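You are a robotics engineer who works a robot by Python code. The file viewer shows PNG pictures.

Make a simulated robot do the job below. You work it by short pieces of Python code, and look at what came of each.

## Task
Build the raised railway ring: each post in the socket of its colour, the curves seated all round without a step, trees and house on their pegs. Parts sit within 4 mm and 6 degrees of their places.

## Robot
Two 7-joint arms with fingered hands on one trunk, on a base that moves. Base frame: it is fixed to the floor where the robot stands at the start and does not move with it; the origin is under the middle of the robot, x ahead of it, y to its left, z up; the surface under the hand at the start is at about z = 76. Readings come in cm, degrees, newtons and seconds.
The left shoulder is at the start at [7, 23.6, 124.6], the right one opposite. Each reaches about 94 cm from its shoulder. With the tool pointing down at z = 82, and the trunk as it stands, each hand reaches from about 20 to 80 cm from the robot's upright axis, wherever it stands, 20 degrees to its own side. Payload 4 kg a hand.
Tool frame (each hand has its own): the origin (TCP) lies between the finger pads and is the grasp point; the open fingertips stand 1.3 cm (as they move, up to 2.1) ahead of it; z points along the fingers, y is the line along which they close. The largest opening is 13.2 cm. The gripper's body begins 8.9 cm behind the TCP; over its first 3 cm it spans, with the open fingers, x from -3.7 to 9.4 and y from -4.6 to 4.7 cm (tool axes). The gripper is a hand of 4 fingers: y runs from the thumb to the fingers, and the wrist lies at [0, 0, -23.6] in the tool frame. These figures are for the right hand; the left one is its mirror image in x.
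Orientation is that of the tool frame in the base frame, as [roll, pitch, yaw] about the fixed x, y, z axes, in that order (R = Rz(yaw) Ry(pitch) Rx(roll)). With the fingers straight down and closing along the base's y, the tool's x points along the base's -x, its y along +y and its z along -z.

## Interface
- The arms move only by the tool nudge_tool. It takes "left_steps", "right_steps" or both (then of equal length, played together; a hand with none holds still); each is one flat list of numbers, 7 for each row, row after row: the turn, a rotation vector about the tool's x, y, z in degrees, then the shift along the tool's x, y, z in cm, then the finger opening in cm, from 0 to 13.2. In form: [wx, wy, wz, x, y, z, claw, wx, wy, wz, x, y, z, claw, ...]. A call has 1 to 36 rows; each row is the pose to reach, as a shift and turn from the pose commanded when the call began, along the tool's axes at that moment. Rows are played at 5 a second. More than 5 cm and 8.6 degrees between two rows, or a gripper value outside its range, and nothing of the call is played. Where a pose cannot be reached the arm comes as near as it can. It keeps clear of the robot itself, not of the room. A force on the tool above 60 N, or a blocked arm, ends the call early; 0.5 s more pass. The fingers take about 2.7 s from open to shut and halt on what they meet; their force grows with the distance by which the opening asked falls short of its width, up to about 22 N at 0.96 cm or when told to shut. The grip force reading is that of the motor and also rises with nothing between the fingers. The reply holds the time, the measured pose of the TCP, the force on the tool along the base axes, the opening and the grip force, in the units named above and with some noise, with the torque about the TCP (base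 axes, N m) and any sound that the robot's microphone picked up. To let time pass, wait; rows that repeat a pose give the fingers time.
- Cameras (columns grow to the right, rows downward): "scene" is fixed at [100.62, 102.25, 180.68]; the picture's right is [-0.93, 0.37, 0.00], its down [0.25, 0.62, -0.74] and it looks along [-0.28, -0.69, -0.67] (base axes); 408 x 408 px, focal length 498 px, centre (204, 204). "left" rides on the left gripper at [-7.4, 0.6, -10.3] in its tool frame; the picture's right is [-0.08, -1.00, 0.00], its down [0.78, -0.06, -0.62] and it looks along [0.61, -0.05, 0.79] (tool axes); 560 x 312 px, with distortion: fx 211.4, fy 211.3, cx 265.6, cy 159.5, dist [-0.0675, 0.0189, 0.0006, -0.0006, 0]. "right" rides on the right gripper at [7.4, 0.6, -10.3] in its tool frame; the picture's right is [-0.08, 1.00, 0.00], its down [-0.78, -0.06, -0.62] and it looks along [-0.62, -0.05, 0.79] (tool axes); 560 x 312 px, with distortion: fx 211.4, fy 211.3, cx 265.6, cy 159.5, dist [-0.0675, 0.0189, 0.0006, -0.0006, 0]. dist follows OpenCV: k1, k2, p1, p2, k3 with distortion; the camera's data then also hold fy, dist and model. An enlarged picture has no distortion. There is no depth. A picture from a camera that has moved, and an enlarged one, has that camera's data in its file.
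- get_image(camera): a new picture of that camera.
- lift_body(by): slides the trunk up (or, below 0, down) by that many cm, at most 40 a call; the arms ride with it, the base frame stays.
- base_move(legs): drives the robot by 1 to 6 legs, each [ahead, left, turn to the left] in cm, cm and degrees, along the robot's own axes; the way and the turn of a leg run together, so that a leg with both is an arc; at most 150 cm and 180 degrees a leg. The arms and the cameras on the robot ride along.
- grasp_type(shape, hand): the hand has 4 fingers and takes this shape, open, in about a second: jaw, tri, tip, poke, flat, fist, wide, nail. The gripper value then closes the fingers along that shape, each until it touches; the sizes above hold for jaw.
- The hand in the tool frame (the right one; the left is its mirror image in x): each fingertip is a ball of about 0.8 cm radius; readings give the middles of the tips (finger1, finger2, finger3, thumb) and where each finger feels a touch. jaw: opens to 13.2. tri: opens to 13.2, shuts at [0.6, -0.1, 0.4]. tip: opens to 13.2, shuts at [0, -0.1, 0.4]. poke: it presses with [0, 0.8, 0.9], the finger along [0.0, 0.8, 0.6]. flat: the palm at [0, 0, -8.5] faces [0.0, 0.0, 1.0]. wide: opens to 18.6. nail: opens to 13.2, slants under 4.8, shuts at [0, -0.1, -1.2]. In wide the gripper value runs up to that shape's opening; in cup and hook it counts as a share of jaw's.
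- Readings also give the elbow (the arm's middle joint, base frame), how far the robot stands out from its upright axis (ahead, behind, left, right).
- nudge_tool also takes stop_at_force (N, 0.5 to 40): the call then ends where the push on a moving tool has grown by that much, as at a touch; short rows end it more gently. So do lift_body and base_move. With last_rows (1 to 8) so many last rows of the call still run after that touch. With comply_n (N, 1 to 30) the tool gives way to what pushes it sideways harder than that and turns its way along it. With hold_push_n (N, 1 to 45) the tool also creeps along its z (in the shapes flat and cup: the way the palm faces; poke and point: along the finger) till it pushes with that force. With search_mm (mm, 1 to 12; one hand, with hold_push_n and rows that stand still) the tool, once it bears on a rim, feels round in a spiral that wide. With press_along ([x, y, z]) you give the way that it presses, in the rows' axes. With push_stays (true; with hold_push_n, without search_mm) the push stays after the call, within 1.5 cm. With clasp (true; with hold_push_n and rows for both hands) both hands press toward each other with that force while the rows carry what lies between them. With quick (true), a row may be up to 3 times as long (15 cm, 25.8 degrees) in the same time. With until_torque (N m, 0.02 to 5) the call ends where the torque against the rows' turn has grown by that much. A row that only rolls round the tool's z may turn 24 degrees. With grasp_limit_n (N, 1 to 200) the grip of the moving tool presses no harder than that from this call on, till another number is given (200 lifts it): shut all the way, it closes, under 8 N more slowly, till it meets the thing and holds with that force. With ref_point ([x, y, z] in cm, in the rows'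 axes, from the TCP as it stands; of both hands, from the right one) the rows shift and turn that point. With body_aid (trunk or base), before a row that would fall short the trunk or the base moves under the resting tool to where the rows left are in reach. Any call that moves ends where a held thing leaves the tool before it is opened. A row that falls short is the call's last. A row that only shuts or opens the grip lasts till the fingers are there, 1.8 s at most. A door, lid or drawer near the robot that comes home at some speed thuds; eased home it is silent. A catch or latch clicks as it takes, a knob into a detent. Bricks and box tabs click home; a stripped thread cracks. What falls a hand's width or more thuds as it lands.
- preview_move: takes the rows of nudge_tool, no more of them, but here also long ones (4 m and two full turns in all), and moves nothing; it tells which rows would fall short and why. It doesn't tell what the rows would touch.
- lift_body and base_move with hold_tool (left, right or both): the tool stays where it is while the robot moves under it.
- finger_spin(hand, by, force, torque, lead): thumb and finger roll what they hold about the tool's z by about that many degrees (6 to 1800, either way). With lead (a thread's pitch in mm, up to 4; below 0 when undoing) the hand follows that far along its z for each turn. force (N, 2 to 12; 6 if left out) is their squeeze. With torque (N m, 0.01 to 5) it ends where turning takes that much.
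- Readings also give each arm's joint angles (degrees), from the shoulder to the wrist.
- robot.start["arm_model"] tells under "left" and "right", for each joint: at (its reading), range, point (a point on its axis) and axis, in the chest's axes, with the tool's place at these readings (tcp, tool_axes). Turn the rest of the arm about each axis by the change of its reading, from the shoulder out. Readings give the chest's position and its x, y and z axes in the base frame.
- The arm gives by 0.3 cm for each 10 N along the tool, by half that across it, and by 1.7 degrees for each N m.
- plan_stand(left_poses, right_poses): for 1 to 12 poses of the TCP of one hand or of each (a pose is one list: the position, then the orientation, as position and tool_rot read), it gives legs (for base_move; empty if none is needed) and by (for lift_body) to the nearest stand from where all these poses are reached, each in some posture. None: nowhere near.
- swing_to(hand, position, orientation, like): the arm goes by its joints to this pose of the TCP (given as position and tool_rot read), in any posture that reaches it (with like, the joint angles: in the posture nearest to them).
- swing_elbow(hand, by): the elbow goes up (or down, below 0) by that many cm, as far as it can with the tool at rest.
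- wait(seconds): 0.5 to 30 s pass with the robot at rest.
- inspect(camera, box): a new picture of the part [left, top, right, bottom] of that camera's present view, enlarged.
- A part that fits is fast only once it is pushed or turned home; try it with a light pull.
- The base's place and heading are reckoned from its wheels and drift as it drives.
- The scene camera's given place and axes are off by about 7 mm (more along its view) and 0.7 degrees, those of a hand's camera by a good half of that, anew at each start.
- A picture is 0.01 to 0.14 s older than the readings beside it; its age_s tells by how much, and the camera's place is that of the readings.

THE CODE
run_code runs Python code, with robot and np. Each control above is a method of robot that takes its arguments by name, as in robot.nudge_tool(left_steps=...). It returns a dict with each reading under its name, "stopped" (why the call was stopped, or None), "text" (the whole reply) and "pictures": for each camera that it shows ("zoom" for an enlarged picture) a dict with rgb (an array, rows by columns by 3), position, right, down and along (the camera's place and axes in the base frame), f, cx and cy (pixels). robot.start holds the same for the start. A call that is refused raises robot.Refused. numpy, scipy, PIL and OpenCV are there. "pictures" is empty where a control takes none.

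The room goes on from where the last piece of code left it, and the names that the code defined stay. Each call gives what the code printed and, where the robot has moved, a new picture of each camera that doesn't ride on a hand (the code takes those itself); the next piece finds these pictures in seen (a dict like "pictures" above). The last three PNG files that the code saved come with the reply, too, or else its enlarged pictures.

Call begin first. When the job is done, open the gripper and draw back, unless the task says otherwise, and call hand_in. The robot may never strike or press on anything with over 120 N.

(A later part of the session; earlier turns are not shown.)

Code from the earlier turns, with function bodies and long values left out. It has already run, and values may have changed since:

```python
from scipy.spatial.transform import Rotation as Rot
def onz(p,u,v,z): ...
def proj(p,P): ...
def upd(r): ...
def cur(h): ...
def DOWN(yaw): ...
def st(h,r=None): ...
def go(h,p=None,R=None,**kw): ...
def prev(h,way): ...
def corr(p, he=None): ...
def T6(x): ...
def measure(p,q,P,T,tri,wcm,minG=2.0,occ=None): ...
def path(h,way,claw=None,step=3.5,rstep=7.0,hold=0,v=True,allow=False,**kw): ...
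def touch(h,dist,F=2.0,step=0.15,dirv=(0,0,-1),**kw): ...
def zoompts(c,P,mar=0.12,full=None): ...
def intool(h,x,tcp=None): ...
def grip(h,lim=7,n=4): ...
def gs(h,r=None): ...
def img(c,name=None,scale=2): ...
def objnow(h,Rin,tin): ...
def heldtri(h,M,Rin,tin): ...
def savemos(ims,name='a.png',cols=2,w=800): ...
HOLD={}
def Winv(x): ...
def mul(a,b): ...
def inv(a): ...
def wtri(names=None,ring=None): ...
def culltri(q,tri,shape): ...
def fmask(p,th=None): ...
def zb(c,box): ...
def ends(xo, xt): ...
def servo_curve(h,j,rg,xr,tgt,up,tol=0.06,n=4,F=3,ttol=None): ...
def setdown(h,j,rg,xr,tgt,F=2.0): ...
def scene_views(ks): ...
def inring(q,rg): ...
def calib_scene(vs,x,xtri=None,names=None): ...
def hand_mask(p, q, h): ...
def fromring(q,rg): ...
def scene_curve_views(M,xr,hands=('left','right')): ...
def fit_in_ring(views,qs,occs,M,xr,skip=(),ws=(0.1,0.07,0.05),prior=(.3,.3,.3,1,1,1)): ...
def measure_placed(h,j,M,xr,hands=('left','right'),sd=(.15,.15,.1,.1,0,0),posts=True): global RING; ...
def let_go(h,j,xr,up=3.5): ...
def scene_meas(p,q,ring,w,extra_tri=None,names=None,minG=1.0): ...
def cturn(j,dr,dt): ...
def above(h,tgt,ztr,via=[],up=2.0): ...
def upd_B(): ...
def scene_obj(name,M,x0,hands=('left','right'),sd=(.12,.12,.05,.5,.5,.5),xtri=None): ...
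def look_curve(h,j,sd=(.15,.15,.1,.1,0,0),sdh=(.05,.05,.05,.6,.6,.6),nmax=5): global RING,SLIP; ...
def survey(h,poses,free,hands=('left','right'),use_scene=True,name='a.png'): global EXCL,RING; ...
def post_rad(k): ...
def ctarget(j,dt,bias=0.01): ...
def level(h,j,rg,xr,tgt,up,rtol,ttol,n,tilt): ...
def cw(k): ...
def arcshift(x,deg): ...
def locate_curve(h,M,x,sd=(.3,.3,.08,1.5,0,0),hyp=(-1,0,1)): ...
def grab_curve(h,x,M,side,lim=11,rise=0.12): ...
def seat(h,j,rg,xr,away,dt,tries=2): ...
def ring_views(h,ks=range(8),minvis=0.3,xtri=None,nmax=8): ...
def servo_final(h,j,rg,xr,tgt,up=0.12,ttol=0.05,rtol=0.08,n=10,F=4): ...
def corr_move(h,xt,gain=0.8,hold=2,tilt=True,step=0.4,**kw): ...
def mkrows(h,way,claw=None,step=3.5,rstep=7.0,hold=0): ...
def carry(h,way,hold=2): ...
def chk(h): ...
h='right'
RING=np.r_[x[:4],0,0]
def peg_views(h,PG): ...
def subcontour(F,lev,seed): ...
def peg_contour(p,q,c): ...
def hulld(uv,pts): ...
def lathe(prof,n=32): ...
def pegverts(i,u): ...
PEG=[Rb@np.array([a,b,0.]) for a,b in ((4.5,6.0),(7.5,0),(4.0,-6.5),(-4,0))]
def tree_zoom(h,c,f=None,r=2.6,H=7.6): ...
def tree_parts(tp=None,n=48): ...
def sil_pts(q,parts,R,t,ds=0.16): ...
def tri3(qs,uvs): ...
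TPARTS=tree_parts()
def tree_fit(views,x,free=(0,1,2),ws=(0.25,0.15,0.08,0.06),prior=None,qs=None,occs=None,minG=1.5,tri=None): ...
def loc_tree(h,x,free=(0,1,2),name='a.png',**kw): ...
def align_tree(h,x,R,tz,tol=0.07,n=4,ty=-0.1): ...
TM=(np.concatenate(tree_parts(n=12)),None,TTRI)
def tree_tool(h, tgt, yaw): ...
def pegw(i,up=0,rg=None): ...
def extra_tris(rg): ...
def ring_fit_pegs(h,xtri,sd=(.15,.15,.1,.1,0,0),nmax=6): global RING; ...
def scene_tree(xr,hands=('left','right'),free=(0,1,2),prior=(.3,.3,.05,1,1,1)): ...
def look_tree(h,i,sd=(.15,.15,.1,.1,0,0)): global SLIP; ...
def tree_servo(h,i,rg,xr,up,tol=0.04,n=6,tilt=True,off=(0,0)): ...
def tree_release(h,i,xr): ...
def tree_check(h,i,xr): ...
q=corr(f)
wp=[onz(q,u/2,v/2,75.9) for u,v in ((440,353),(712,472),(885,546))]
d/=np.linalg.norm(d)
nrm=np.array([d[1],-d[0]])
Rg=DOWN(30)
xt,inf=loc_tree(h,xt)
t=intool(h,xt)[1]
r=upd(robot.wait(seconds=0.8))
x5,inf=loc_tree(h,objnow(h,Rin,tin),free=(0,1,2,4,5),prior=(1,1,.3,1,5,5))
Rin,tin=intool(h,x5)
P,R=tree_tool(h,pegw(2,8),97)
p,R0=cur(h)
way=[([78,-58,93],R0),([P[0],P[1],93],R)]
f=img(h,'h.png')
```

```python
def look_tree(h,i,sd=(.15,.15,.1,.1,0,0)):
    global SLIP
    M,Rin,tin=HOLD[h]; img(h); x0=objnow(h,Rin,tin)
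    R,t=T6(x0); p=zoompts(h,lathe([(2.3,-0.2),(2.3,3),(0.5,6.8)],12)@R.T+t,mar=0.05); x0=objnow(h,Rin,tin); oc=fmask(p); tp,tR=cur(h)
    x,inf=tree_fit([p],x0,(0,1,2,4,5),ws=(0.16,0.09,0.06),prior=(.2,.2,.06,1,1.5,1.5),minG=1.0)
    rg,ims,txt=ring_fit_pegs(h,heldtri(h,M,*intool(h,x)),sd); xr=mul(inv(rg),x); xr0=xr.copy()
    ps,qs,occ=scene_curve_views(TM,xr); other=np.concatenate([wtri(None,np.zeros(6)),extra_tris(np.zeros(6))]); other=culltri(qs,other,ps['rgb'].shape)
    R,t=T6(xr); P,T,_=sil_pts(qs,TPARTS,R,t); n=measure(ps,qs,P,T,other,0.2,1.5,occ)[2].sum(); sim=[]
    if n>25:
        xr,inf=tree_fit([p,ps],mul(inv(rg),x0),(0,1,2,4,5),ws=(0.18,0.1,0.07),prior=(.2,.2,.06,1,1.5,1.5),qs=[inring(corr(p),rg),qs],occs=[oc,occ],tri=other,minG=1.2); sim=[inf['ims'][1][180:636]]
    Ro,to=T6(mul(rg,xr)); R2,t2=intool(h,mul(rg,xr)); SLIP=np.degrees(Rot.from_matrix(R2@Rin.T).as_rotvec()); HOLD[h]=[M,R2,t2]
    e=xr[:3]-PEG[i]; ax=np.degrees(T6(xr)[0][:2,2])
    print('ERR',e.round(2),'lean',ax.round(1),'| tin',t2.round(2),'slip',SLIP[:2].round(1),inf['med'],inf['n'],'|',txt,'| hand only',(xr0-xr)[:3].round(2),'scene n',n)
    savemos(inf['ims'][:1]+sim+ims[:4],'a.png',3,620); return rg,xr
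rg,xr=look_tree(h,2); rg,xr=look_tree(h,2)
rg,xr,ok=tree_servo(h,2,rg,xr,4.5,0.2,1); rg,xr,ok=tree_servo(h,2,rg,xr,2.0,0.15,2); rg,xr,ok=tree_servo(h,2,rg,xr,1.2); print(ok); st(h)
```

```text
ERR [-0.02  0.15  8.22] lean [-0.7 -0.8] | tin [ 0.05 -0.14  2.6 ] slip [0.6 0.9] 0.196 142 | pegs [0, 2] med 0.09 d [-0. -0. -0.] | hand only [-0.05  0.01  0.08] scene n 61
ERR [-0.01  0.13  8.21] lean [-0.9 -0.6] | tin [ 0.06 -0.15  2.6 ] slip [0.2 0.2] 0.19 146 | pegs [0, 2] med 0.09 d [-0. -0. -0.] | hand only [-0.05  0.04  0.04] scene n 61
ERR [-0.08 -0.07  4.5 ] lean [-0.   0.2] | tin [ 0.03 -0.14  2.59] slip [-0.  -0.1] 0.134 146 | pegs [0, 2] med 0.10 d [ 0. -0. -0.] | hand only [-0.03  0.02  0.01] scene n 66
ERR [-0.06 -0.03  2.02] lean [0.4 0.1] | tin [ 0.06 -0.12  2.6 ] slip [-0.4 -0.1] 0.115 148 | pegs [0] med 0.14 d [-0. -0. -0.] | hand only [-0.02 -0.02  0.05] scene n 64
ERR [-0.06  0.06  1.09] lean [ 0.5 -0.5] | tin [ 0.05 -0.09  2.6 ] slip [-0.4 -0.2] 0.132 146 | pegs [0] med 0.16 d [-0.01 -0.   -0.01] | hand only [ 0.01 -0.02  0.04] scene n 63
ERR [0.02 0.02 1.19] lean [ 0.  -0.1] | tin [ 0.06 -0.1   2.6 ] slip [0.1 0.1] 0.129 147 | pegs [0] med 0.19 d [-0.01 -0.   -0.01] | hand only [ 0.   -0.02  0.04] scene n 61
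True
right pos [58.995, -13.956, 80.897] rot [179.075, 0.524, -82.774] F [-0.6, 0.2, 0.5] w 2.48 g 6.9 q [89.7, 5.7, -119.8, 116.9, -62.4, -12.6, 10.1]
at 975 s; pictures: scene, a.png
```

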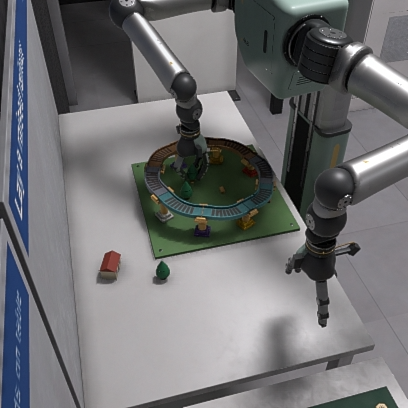

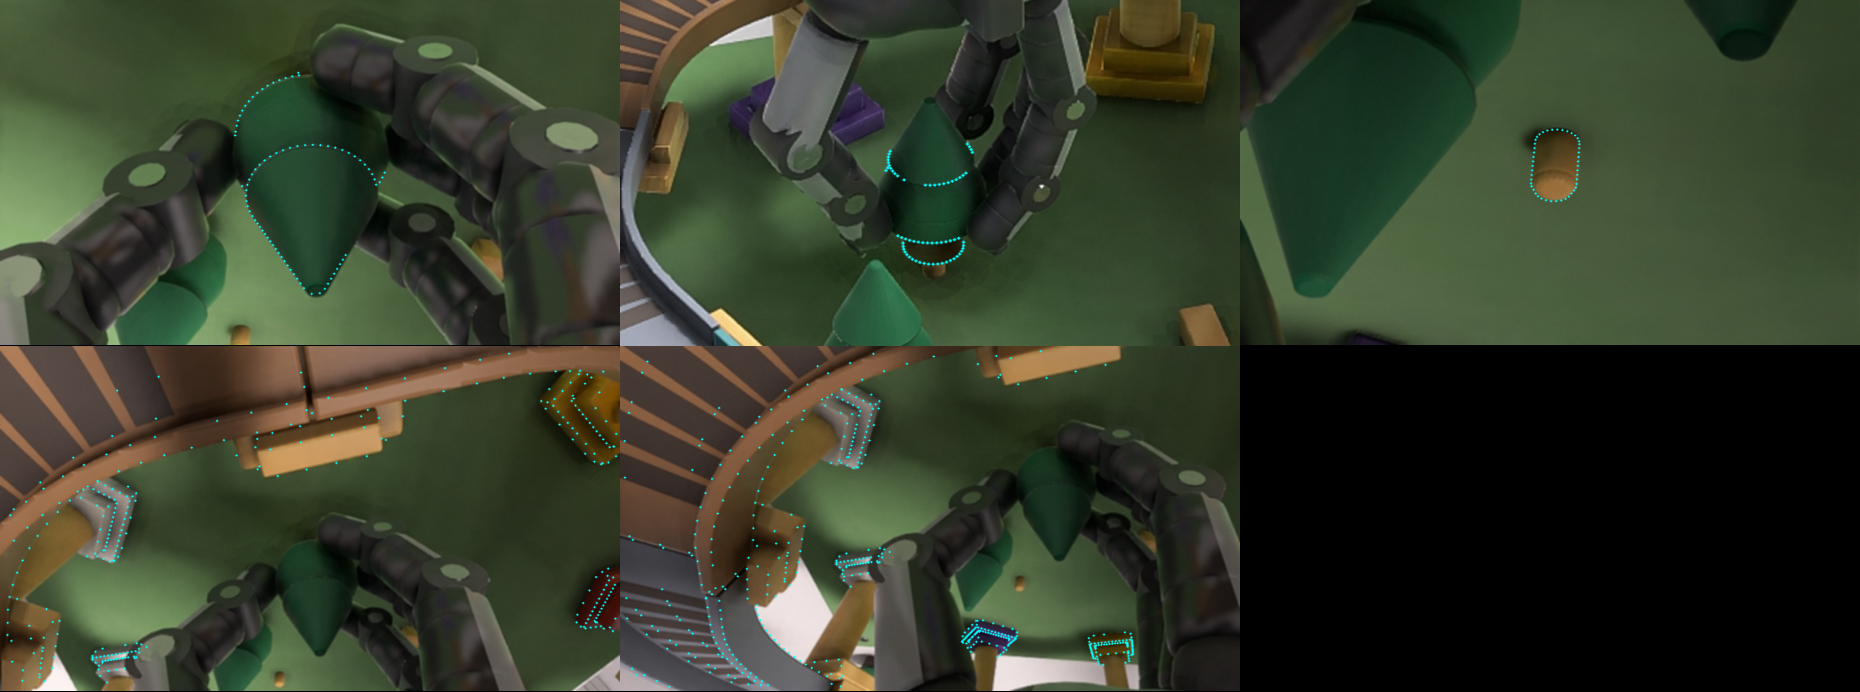

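```python
def tree_insert(h,i,rg,xr,n=7):
    for k in range(n):
        d=min(0.6,xr[2]+0.25); r=touch(h,d,2.5,0.07); rg,xr=look_tree(h,i); e=xr[:3]-PEG[i]; ln=np.degrees(np.hypot(*T6(xr)[0][:2,2]))
        if xr[2]<0.1 and r['stopped']: return rg,xr,True
        if xr[2]>0.15 and (r['stopped'] or np.hypot(*e[:2])>0.07 or ln>1.5): rg,xr,ok=tree_servo(h,i,rg,xr,xr[2]+0.04,0.04,2)
    return rg,xr,False
rg,xr,ok=tree_insert(h,2,rg,xr); print(ok); gs(h)
```

```text
touch: None [59.17, -14.12, 80.35] [0.0, -0.1, 0.8] [0.0, 0.0, -0.02]
ERR [ 0.08 -0.01  0.68] lean [-0.6  0.1] | tin [ 0.06 -0.15  2.6 ] slip [0.7 0.1] 0.142 144 | pegs [0] med 0.20 d [-0.01 -0.01 -0.01] | hand only [-0.05 -0.01  0.04] scene n 60
ERR [ 0.09 -0.01  0.69] lean [-0.7 -0. ] | tin [ 0.06 -0.15  2.59] slip [ 0.1 -0.1] 0.131 151 | pegs [0] med 0.20 d [-0.01 -0.01 -0.01] | hand only [-0.05 -0.01  0.04] scene n 63
ERR [-0.02 -0.07  0.74] lean [0.3 0.2] | tin [ 0.06 -0.14  2.61] slip [-0.1  0.1] 0.17 151 | pegs [0] med 0.19 d [-0.01 -0.01 -0.01] | hand only [-0.03 -0.    0.05] scene n 71
touch: None [58.96, -14.18, 79.97] [0.5, -0.2, 0.1] [-0.02, -0.02, 0.02]
ERR [-0.01  0.02  0.26] lean [ 0.1 -0.4] | tin [ 0.05 -0.15  2.57] slip [ 0.1 -0.6] 0.147 146 | pegs [0] med 0.17 d [-0.01 -0.01 -0.  ] | hand only [-0.04 -0.   -0.  ] scene n 69
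  >> stopped in row 6 (right hand): the force on the tool changed by as much as was asked; the commanded pose now lies on the row's line, as far along as the tool got
touch: stopped in row 6 (right hand): the force on the tool changed by as much as was asked; the commanded pose now lies on the row's line, as far along as the tool got [58.93, -14.03, 79.6] [0.7, -1.4, 0.2] [0.0, -0.01, 0.05]
ERR [-0.    0.03 -0.08] lean [-0.1  0.2] | tin [ 0.08 -0.16  2.56] slip [0.3 0.5] 0.163 148 | pegs [0] med 0.21 d [-0.01 -0.01 -0.  ] | hand only [-0.03 -0.    0.04] scene n 66
True
w 2.48 g 6.5 F [0.7, -1.4, 0.2] tips [[2.31, 0.77, 0.49], [0.0, 2.5, 0.49], [-2.29, 0.92, 0.52], [-0.03, -2.65, 0.3]] touch ['right_touch: [[1.66, 0.53, 0.52], [0.1, 1.74, 0.56], [-1.77, 0.65, 0.46], [-0.13, -1.97, 0.35]]']
at 982 s; pictures: scene, a.png
```

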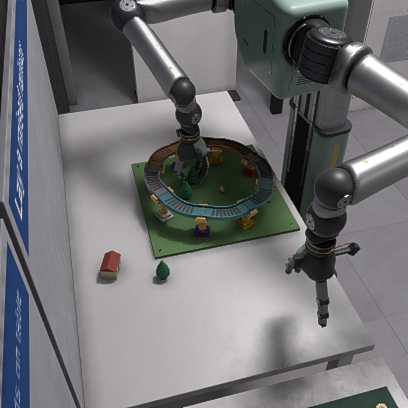

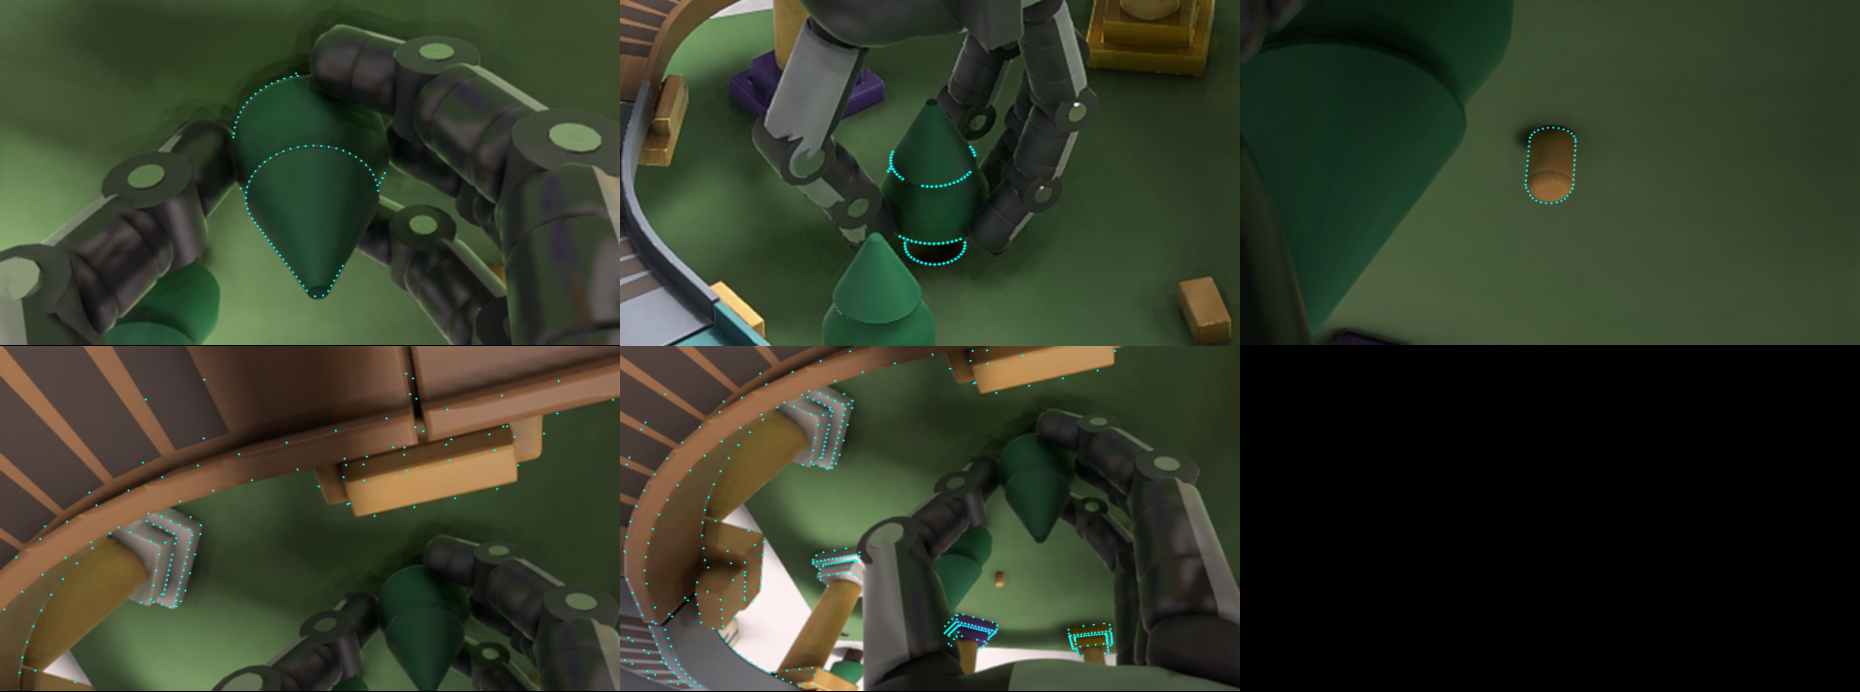

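```python
xr=tree_release(h,2,xr)
p,R=cur(h); path(h,[([p[0],p[1],93],R)],step=2,hold=1)
path(h,[([66,-35,93],DOWN(60)),([66,-62,92],DOWN(0))],claw=13.2,hold=1)
h='left'
way=[([68,35,90],DOWN(170)),([75,22,90],DOWN(172))]
prev(h,way); path(h,way,hold=2); f=img(h,'h.png')
```

```text
w 5.13 g 0.0 F [-0.3, -0.5, -0.1] tips [[2.26, 3.42, 0.46], [0.04, 3.49, 0.46], [-2.31, 3.38, 0.43], [0.01, -3.55, 0.41]] touch []
tree [ 58.954 -14.124  77.078  59.042  -0.557   0.558] 0.078 135 0.94 sig [0.011 0.017 0.026 0.289 0.24 ]
TREE 2 err [-0.07 -0.07  0.06] lean [-0.1 -0.7] pegs [0] med 0.18 d [-0.01 -0.01 -0.  ]
right pos [58.81, -14.06, 92.94] rot [178.4, 0.1, -82.8] F [0.8, -0.1, -0.4] w 5.16 g 0.0 q [102.6, 9.4, -107.1, 127.4, -70.0, 2.4, 18.4]
right pos [66.02, -62.03, 91.89] rot [179.7, -0.4, 179.8] F [-0.9, -0.3, 0.0] w 13.18 g 0.1 q [108.4, 84.0, -117.3, 109.5, -81.0, -0.8, 24.6]
every row is in reach
left fingertips at the last pose, as now bent (base frame): [[71.9, 15.1, 89.4], [74.2, 14.8, 89.3], [76.5, 14.4, 89.5], [76.2, 29.6, 89.7]]
left pos [75.27, 22.21, 89.88] rot [180.0, -0.1, -8.0] F [-1.3, -0.8, -1.1] w 13.15 g 0.0 q [86.9, 62.6, -96.1, 105.7, -81.5, -4.0, 35.6]
at 996 s; pictures: scene, a.png, h.png
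```

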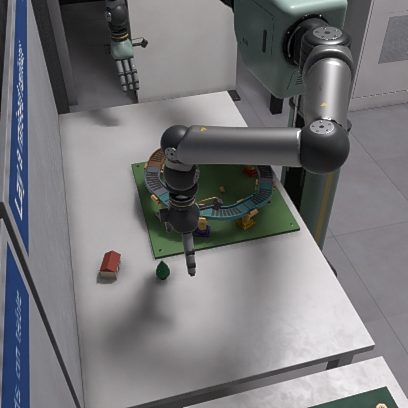

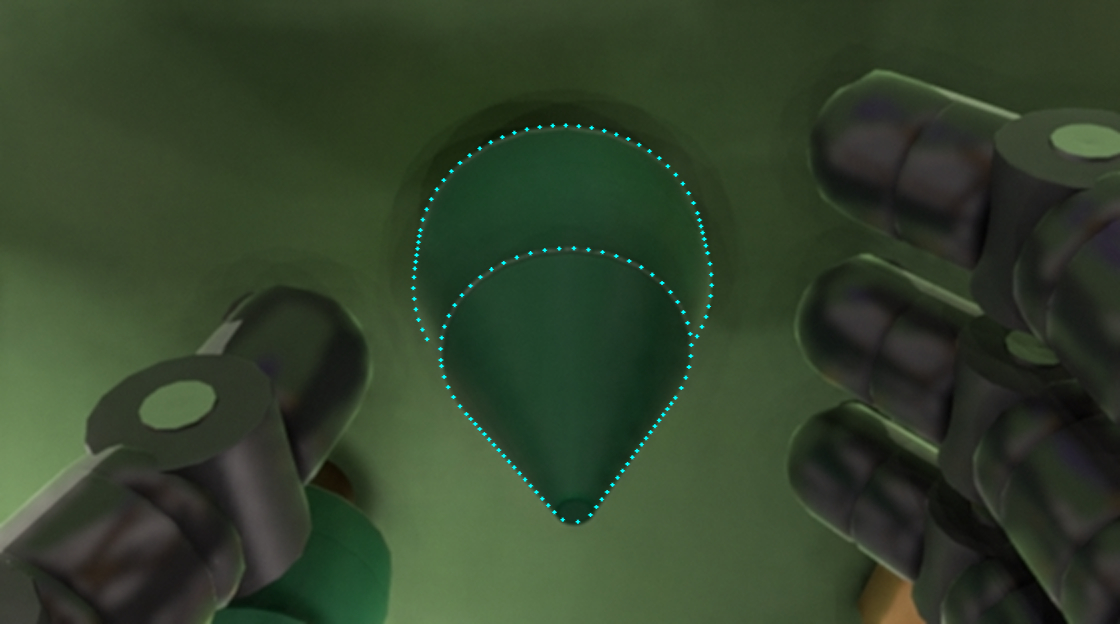

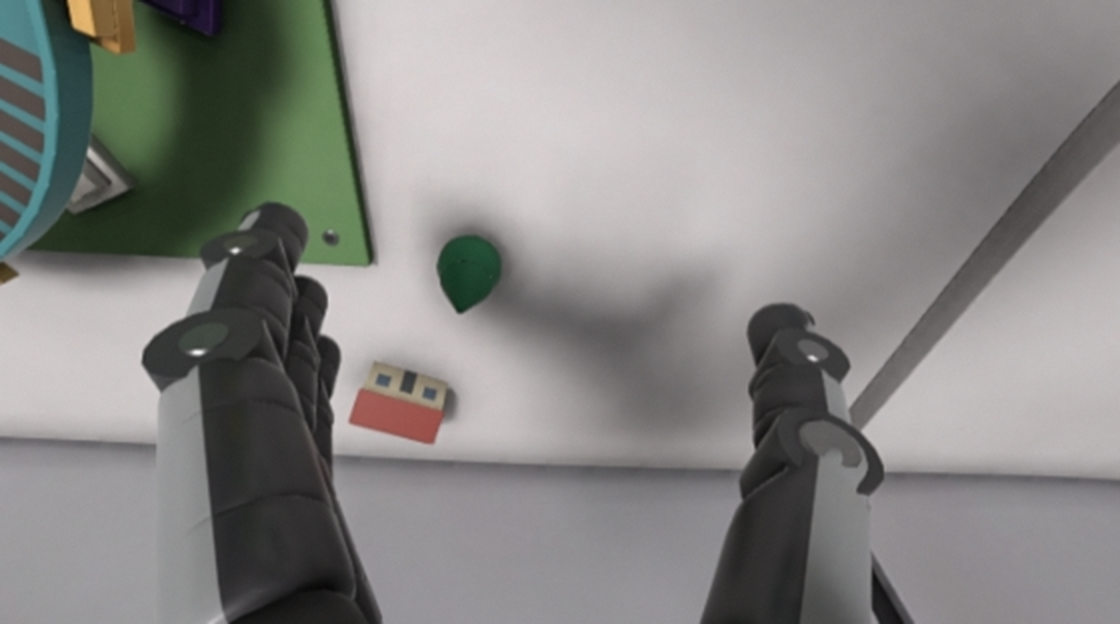

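```python
q=corr(f); c=onz(q,461/2,311/2,82.3); print(c,'board corner',onz(q,372/2,264/2,77.16))
xt,inf=loc_tree(h,np.array([c[0],c[1],75.87,0,0,0]),ws=(0.5,0.3,0.15,0.08)); assert inf['inl']>0.7
Rg=DOWN(172)
go(h,[xt[0],xt[1],85],Rg,claw=5.4,step=2,hold=2)
xt,inf=loc_tree(h,xt)
xt=align_tree(h,xt,Rg,4.5,0.2,1); xt=align_tree(h,xt,Rg,2.55,0.1,4)
go(h,claw=4.7,hold=2); xt,inf=loc_tree(h,xt); t=intool(h,xt)[1]; print(t); gs(h)
assert abs(t[0])<0.15 and abs(t[1]+0.1)<0.18 and abs(t[2]-2.55)<0.16
r=grip(h,7); r=upd(robot.wait(seconds=0.8)); gs(h,r)
x5,inf=loc_tree(h,xt,free=(0,1,2,4,5),prior=(1,1,.3,1,5,5)); print(intool(h,x5)[1])
```

```text
[80.137 17.766 82.3  ] board corner [79.921 11.537 77.16 ]
tree [80.04  17.737 76.009  0.     0.     0.   ] 0.05 140 0.87 sig [0.022 0.009 0.034]
left pos [80.11, 17.79, 84.87] rot [180.0, 0.1, -8.1] F [-0.1, -0.7, -0.4] w 5.77 g 0.0 q [81.9, 50.7, -97.3, 93.1, -76.5, -5.9, 34.7]
tree [80.222 17.87  75.982  0.     0.     0.   ] 0.045 142 1.0 sig [0.013 0.004 0.024]
tree [80.259 17.804 75.802  0.     0.     0.   ] 0.056 136 0.99 sig [0.013 0.004 0.019]
  tin [ 0.043 -0.106  4.732]
tree [80.084 17.701 75.83   0.     0.     0.   ] 0.067 138 0.97 sig [0.013 0.004 0.015]
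  tin [-0.013 -0.036  2.433]
left pos [80.17, 17.87, 78.31] rot [180.0, 0.1, -8.1] F [0.1, 0.0, 0.1] w 4.74 g 0.0 q [78.2, 47.7, -102.9, 87.4, -67.8, -7.0, 31.9]
tree [80.088 17.715 75.825  0.     0.     0.   ] 0.063 137 0.98 sig [0.013 0.004 0.015]
[-0.002 -0.042  2.449]
w 4.74 g 0.0 F [0.1, 0.0, 0.1] tips [[-2.33, 3.25, 0.48], [-0.04, 3.2, 0.52], [2.29, 3.19, 0.5], [0.02, -3.31, 0.44]] touch []
w 2.47 g 1.6 F [0.7, 0.1, 0.6] tips [[-2.31, 0.97, 0.59], [0.05, 2.65, 0.5], [2.28, 0.97, 0.59], [0.01, -2.88, 0.35]] touch ['left_touch: [[-1.74, 0.73, 0.63], -, [1.65, 0.64, 0.6], [0.09, -2.07, 0.41]]']
w 2.33 g 6.9 F [-0.2, 0.9, -0.3] tips [[-2.29, 0.92, 0.47], [0.03, 2.5, 0.51], [2.29, 0.94, 0.57], [-0.06, -2.69, 0.4]] touch ['left_touch: [[-1.7, 0.61, 0.51], [0.02, 1.8, 0.5], [1.81, 0.58, 0.54], [0.08, -2.02, 0.44]]']
tree [80.089 17.806 75.823  0.     0.747  1.418] 0.049 83 0.95 sig [0.025 0.016 0.025 0.322 0.207]
[-0.013 -0.133  2.451]
at 1006 s; pictures: scene, a.png
```

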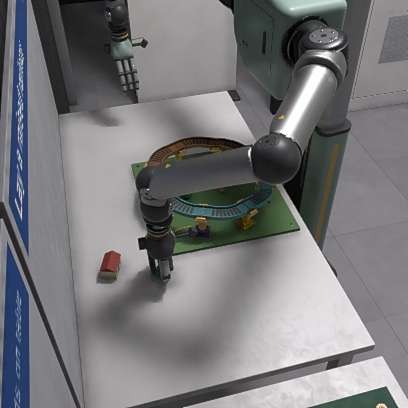

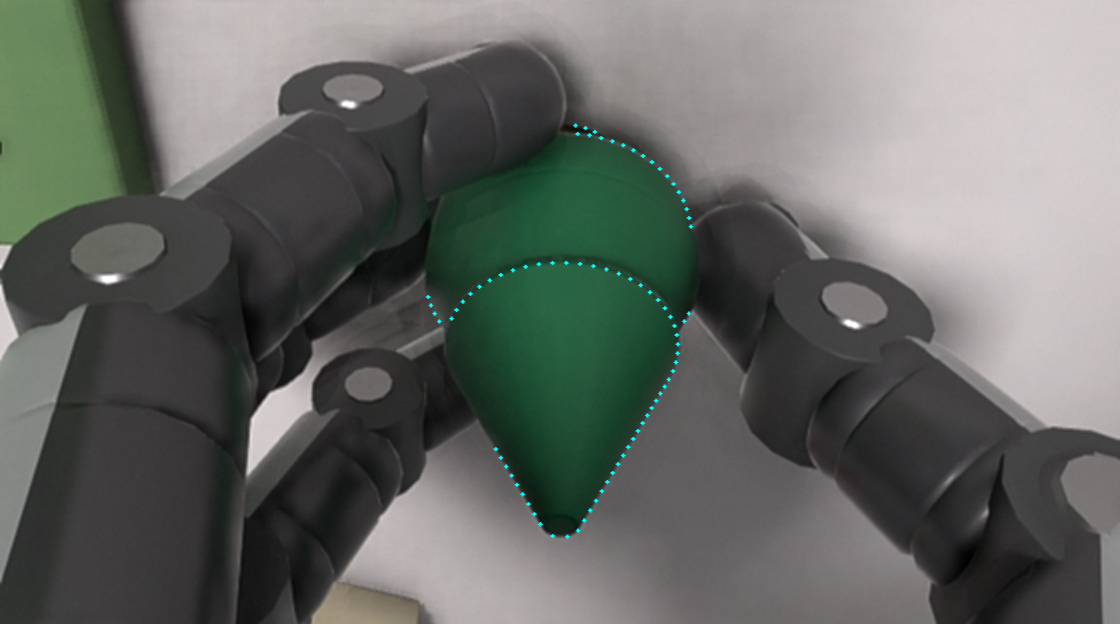

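```python
Rin,tin=intool(h,x5); p,R=cur(h)
go(h,p+[0,0,2],R,step=0.6,hold=1,v=False); go(h,p+[0,0,8],R,step=1.5,hold=2); img(h)
x5,inf=loc_tree(h,objnow(h,Rin,tin),free=(0,1,2,4,5),prior=(1,1,.3,1,5,5)); Rin,tin=intool(h,x5); print(tin); gs(h); HOLD[h]=[TM,Rin,tin]
P,R=tree_tool(h,pegw(0,8),67); print(P)
p,R0=cur(h); way=[([78,16,93],R0),([70,6,93],DOWN(110)),([P[0],P[1],93],R)]; prev(h,way+[(P,R),(P-[0,0,8],R)])
```

```text
left pos [80.07, 17.77, 86.35] rot [180.0, 0.1, -8.1] F [0.4, -0.6, -0.5] w 2.33 g 6.7 q [85.2, 51.3, -98.8, 94.9, -77.6, -4.2, 36.1]
tree [80.074 17.798 83.876  0.012  0.665  1.574] 0.032 83 1.0 sig [0.024 0.015 0.024 0.315 0.192]
[ 0.012 -0.148  2.46 ]
w 2.33 g 6.7 F [0.4, -0.6, -0.5] tips [[-2.29, 0.92, 0.47], [0.03, 2.5, 0.51], [2.29, 0.94, 0.57], [-0.06, -2.69, 0.4]] touch ['left_touch: [[-1.73, 0.54, 0.48], [0.06, 1.77, 0.55], [1.79, 0.61, 0.6], [0.1, -2.0, 0.38]]']
[61.186 -1.648 87.499]
every row is in reach
left fingertips at the last pose, as now bent (base frame): [[63.3, 3.0, 92.5], [61.3, 1.0, 92.5], [62.4, -1.5, 92.4], [66.4, 0.0, 92.5]]
at 1009 s; pictures: scene, a.png
```

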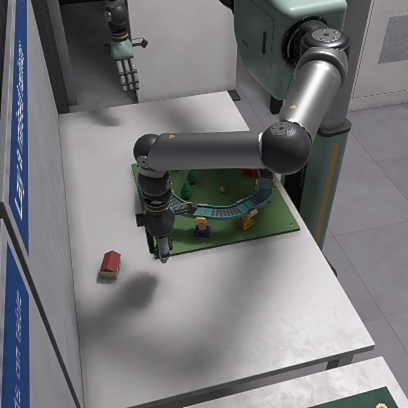

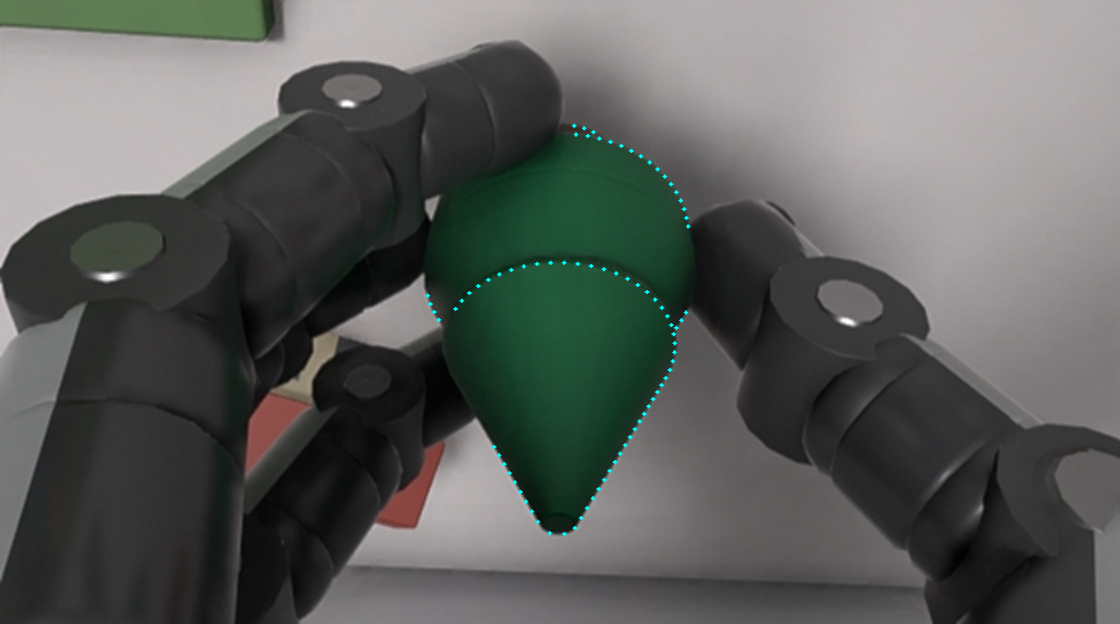

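```python
carry(h,way); prev(h,[(P-[0,0,8.2],R)])
go(h,P,R,hold=2); f=img(h,'h.png'); gs(h)
rg,xr=look_tree(h,0,sd=(.4,.4,.1,.3,0,0)); rg,xr=look_tree(h,0); print(RING)
```

```text
every row is in reach
left fingertips at the last pose, as now bent (base frame): [[61.2, 0.9, 78.8], [58.8, -0.6, 78.9], [59.3, -3.3, 78.8], [63.6, -2.6, 78.8]]
left pos [60.99, -1.35, 87.52] rot [178.7, -0.8, -113.1] F [-0.2, -1.3, -0.5] w 2.35 g 6.5 q [99.2, 28.6, -117.4, 132.2, -66.7, -7.6, -12.6]
w 2.35 g 6.5 F [-0.2, -1.3, -0.5] tips [[-2.29, 0.92, 0.47], [0.03, 2.5, 0.51], [2.3, 0.93, 0.52], [-0.06, -2.69, 0.4]] touch ['left_touch: [[-1.67, 0.6, 0.45], [0.0, 1.79, 0.5], [1.88, 0.6, 0.49], [0.08, -1.94, 0.41]]']
ERR [-0.21  0.22  8.  ] lean [0.6 0.6] | tin [ 0.01 -0.13  2.45] slip [-0.3  0.9] 0.146 136 | pegs [0] med 0.07 d [ 0. -0. -0.] | hand only [0.01 0.02 0.03] scene n 56
ERR [-0.2   0.25  8.04] lean [0.9 0.9] | tin [-0.02 -0.12  2.41] slip [-0.1  0.4] 0.176 136 | pegs [0] med 0.08 d [ 0.01 -0.   -0.  ] | hand only [-0.02 -0.02  0.01] scene n 57
[56.006 -7.003 77.093 14.402  0.     0.   ]
at 1021 s; pictures: scene, h.png, a.png
```

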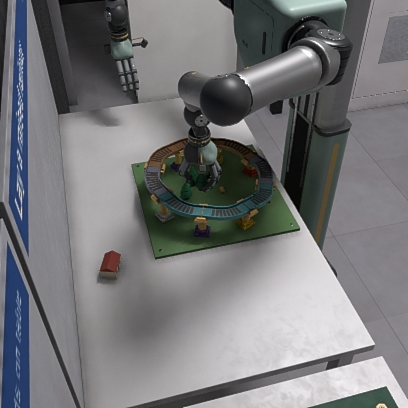

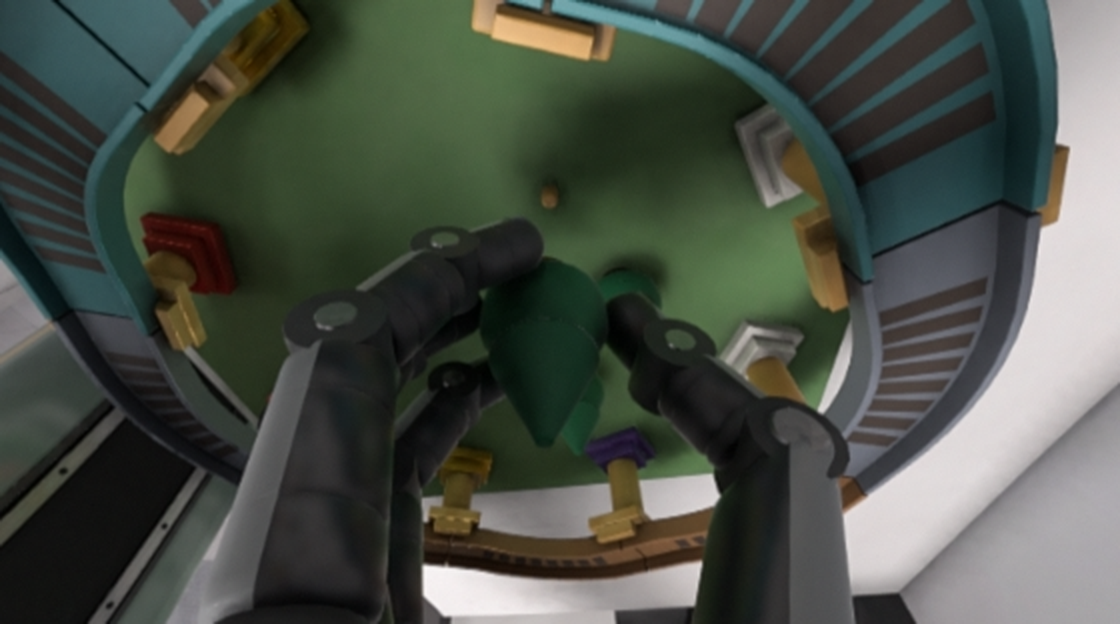

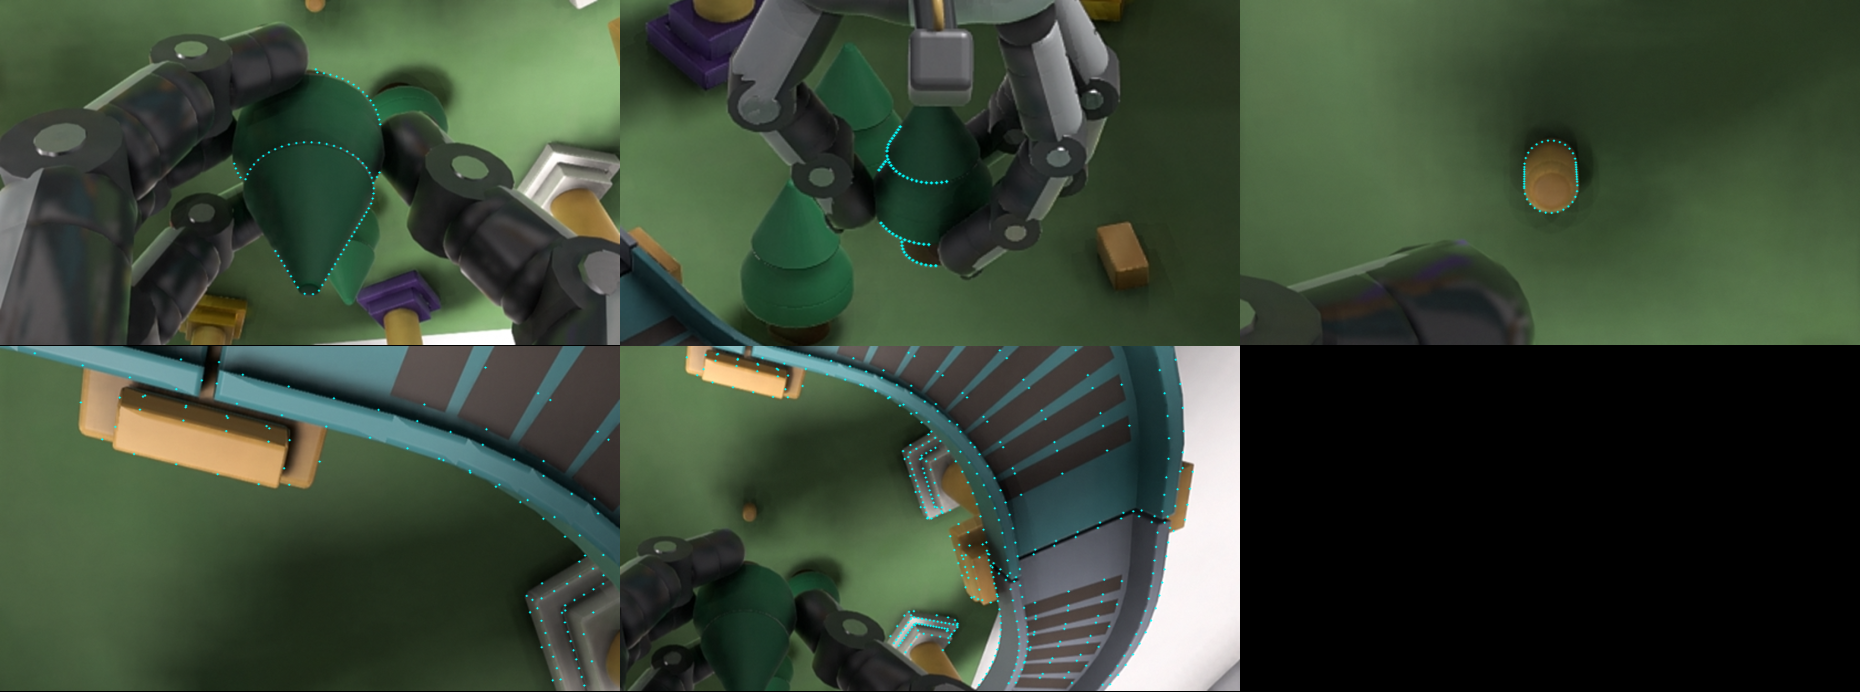

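```python
rg,xr,ok=tree_servo(h,0,rg,xr,4.5,0.2,1); assert ok or True
rg,xr,ok=tree_servo(h,0,rg,xr,2.0,0.15,2); rg,xr,ok=tree_servo(h,0,rg,xr,1.2); print(ok); st(h)
```

```text
ERR [-0.11 -0.07  4.55] lean [0.3 0.4] | tin [-0.01 -0.13  2.4 ] slip [0.3 0.3] 0.168 136 | pegs [0] med 0.14 d [ 0.  0. -0.] | hand only [-0.05 -0.02  0.01] scene n 57
ERR [-0.03  0.03  2.02] lean [-0.5 -0.1] | tin [-0.02 -0.08  2.38] slip [ 0.  -0.3] 0.11 121 | pegs [] med -1.00 d [-0.  0. -0.] | hand only [-0.   -0.    0.01] scene n 41
ERR [-0.08  0.    1.15] lean [-0.1 -0.4] | tin [-0.04 -0.09  2.37] slip [ 0.1 -0.2] 0.1 108 | pegs [] med -1.00 d [-0.  0. -0.] | hand only [-0.01  0.    0.01] scene n 29
ERR [0.13 0.08 1.21] lean [-0.1 -0.3] | tin [-0.04 -0.08  2.36] slip [-0.   0.1] 0.088 105 | pegs [] med -1.00 d [-0.  0. -0.] | hand only [-0.01  0.    0.  ] scene n 26
ERR [0.01 0.01 1.21] lean [-0.1  0.4] | tin [-0.04 -0.08  2.36] slip [0. 0.] 0.089 108 | pegs [] med -1.00 d [-0.  0. -0.] | hand only [-0.01  0.01  0.01] scene n 29
True
left pos [61.338, -1.633, 80.689] rot [178.771, -0.09, -112.936] F [0.3, -0.3, -1.0] w 2.35 g 6.7 q [91.7, 25.2, -122.9, 124.8, -62.0, -15.4, -17.2]
at 1031 s; pictures: scene, a.png
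```

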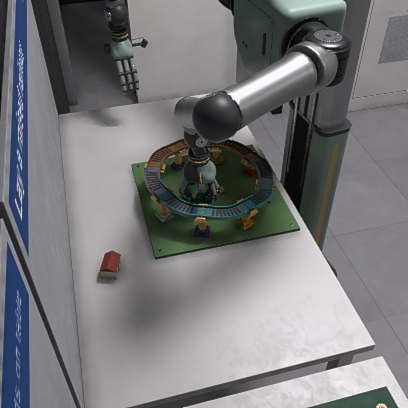

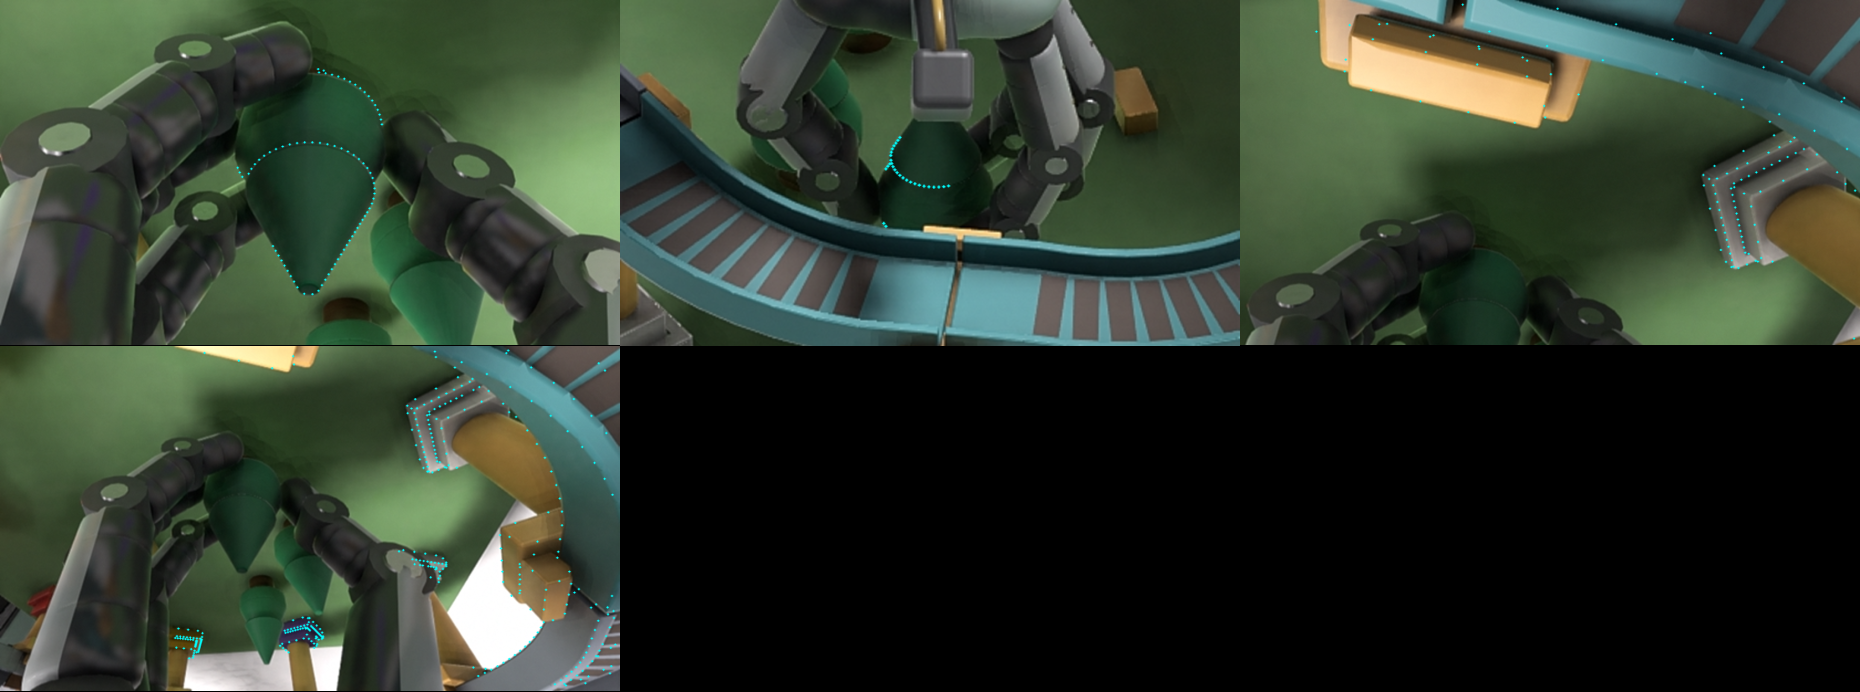

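```python
rg,xr,ok=tree_insert(h,0,rg,xr); print(ok); gs(h)
```

```text
touch: None [61.37, -1.64, 79.99] [0.3, 0.5, 0.1] [0.01, -0.04, -0.01]
ERR [0.02 0.03 0.59] lean [-0.1  0.6] | tin [-0.04 -0.08  2.37] slip [0.3 0.3] 0.102 106 | pegs [] med -1.00 d [-0.  0. -0.] | hand only [-0.01  0.01  0.01] scene n 28
touch: None [61.4, -1.7, 79.57] [1.4, -0.3, 1.2] [0.01, 0.04, -0.02]
ERR [0.02 0.03 0.03] lean [-0.   0.4] | tin [-0.04 -0.08  2.37] slip [-0.2 -0. ] 0.098 107 | pegs [] med -1.00 d [-0. -0. -0.] | hand only [-0.    0.01  0.01] scene n 27
  >> stopped in row 3 (left hand): the force on the tool changed by as much as was asked; the commanded pose now lies on the row's line, as far along as the tool got
touch: stopped in row 3 (left hand): the force on the tool changed by as much as was asked; the commanded pose now lies on the row's line, as far along as the tool got [61.41, -1.72, 79.58] [0.2, 0.8, 0.6] [0.03, 0.02, 0.01]
ERR [0.03 0.   0.03] lean [-0.   0.4] | tin [-0.05 -0.08  2.36] slip [ 0.  -0.1] 0.104 108 | pegs [] med -1.00 d [-0. -0. -0.] | hand only [-0.01  0.    0.  ] scene n 28
True
w 2.3 g 7.1 F [0.2, 0.8, 0.6] tips [[-2.31, 1.02, 0.6], [0.03, 2.5, 0.51], [2.33, 0.9, 0.61], [-0.04, -2.58, 0.26]] touch ['left_touch: [[-1.69, 0.68, 0.56], [-0.03, 1.89, 0.57], [1.78, 0.66, 0.54], [0.05, -1.93, 0.41]]']
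at 1036 s; pictures: scene, a.png
```

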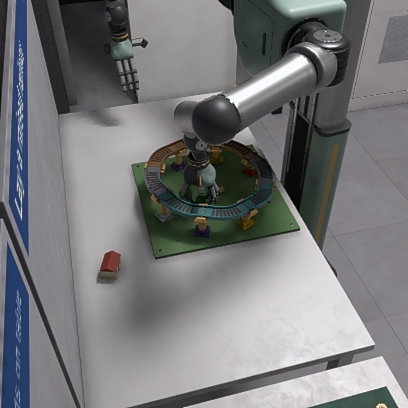

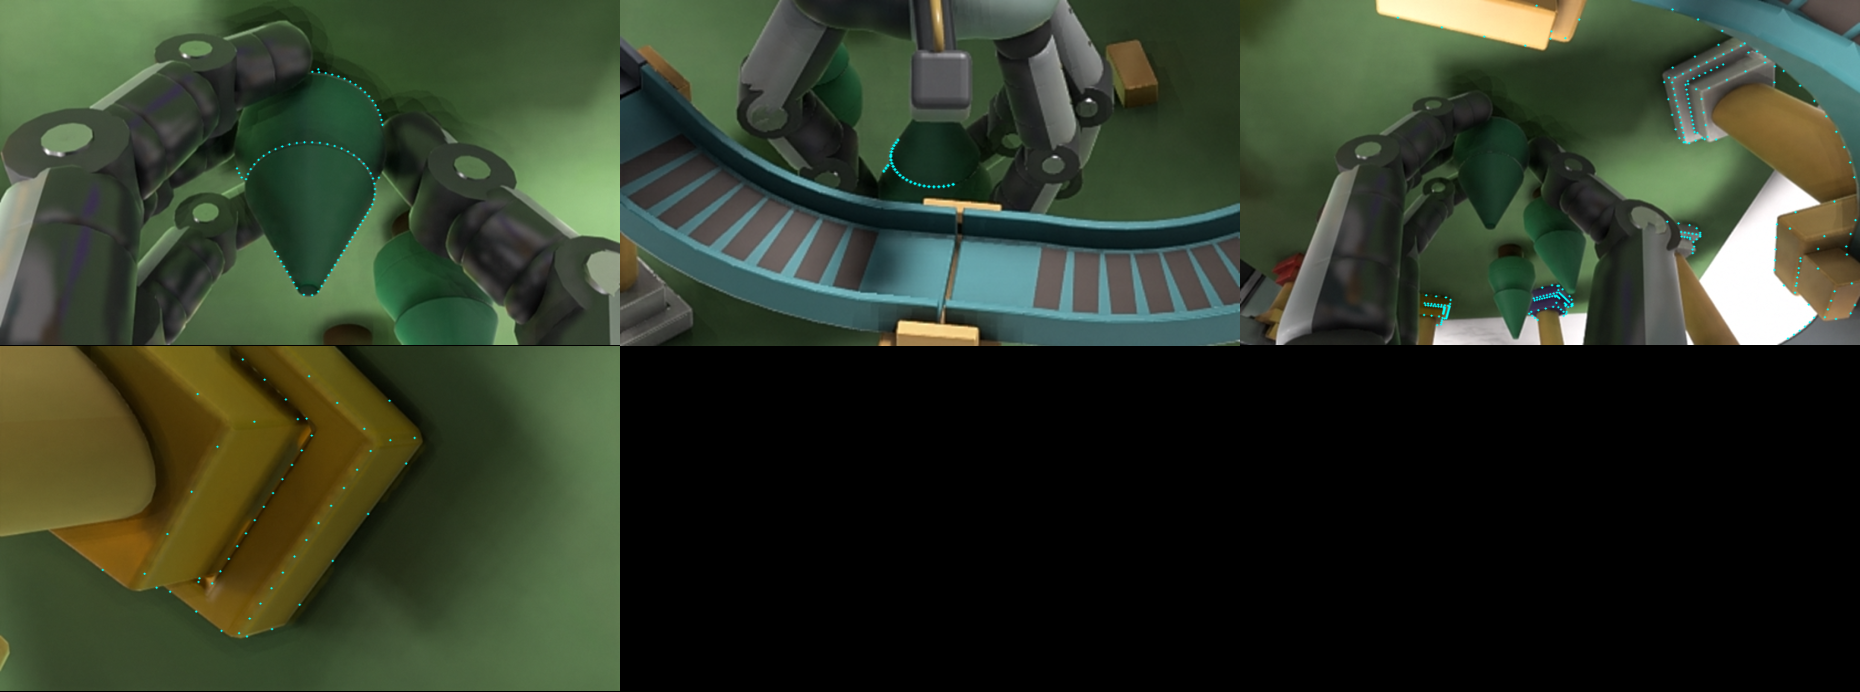

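```python
xr=tree_release(h,0,xr)
p,R=cur(h); path(h,[([p[0],p[1],93],R)],step=2,hold=1)
HC=np.array([91.7,10.5,76.])
def house_zoom(h,c=None):
    c=HC if c is None else c
    return zoompts(h,lathe([(4,-0.2),(4,3.5),(3.2,5.8)],12)+c,mar=0.02)
HV=[]
path(h,[([72,8,93],DOWN(110)),([82,15,93],DOWN(150))],claw=13.2,hold=1)
for P,yw in (([84,14,82],150),([91,10.5,88],150),([89,16,86],100)):
    p,R=cur(h); path(h,[([p[0],p[1],88],R),([P[0],P[1],88],DOWN(yw)),(P,DOWN(yw))],hold=2); HV.append(house_zoom(h))
s=img('scene'); uv=proj(corr(s),HC[None]+[0,0,2.5])[0]; HV.append(zb('scene',[int(uv[0]-34),int(uv[1]-34),int(uv[0]+34),int(uv[1]+34)]))
savemos([v['rgb'] for v in HV[:3]]+[HV[3]['rgb'][90:318]],'a.png',2,900)
```

```text
w 5.05 g 0.1 F [-1.0, 0.1, -0.8] tips [[-2.2, 3.44, 0.61], [0.0, 3.42, 0.48], [2.33, 3.27, 0.61], [-0.1, -3.56, 0.42]] touch []
tree [  61.313   -1.729   77.157 -104.985   -1.006   -0.095] 0.075 134 0.98 sig [0.011 0.016 0.023 0.318 0.172]
TREE 0 err [0.02 0.02 0.06] lean [0.5 0.7] pegs [] med -1.00 d [-0.  0. -0.]
left pos [61.25, -1.59, 92.83] rot [178.7, 0.0, -113.0] F [-0.5, -0.4, 0.1] w 5.04 g 0.0 q [106.8, 29.2, -112.5, 136.2, -70.0, 1.3, -8.2]
left pos [82.13, 14.83, 92.94] rot [-179.9, 0.0, -30.1] F [-0.9, 0.2, 0.4] w 13.18 g 0.1 q [104.3, 44.4, -115.4, 96.2, -73.7, 8.3, 21.3]
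left pos [83.84, 13.9, 82.32] rot [-179.9, 0.0, -30.2] F [0.1, 0.4, -1.3] w 13.18 g 0.2 q [92.8, 38.3, -118.5, 85.4, -63.2, 4.0, 18.1]
left pos [91.06, 10.88, 87.67] rot [179.9, 0.1, -29.6] F [-0.6, -0.3, 0.1] w 13.18 g 0.1 q [96.7, 26.4, -118.9, 67.8, -67.9, 15.1, 13.8]
left pos [89.11, 16.11, 85.85] rot [180.0, -0.1, -79.9] F [0.0, -0.4, -0.8] w 13.18 g 0.1 q [98.4, 33.2, -124.5, 73.5, -62.7, 14.9, -37.3]
at 1052 s; pictures: scene, a.png
```

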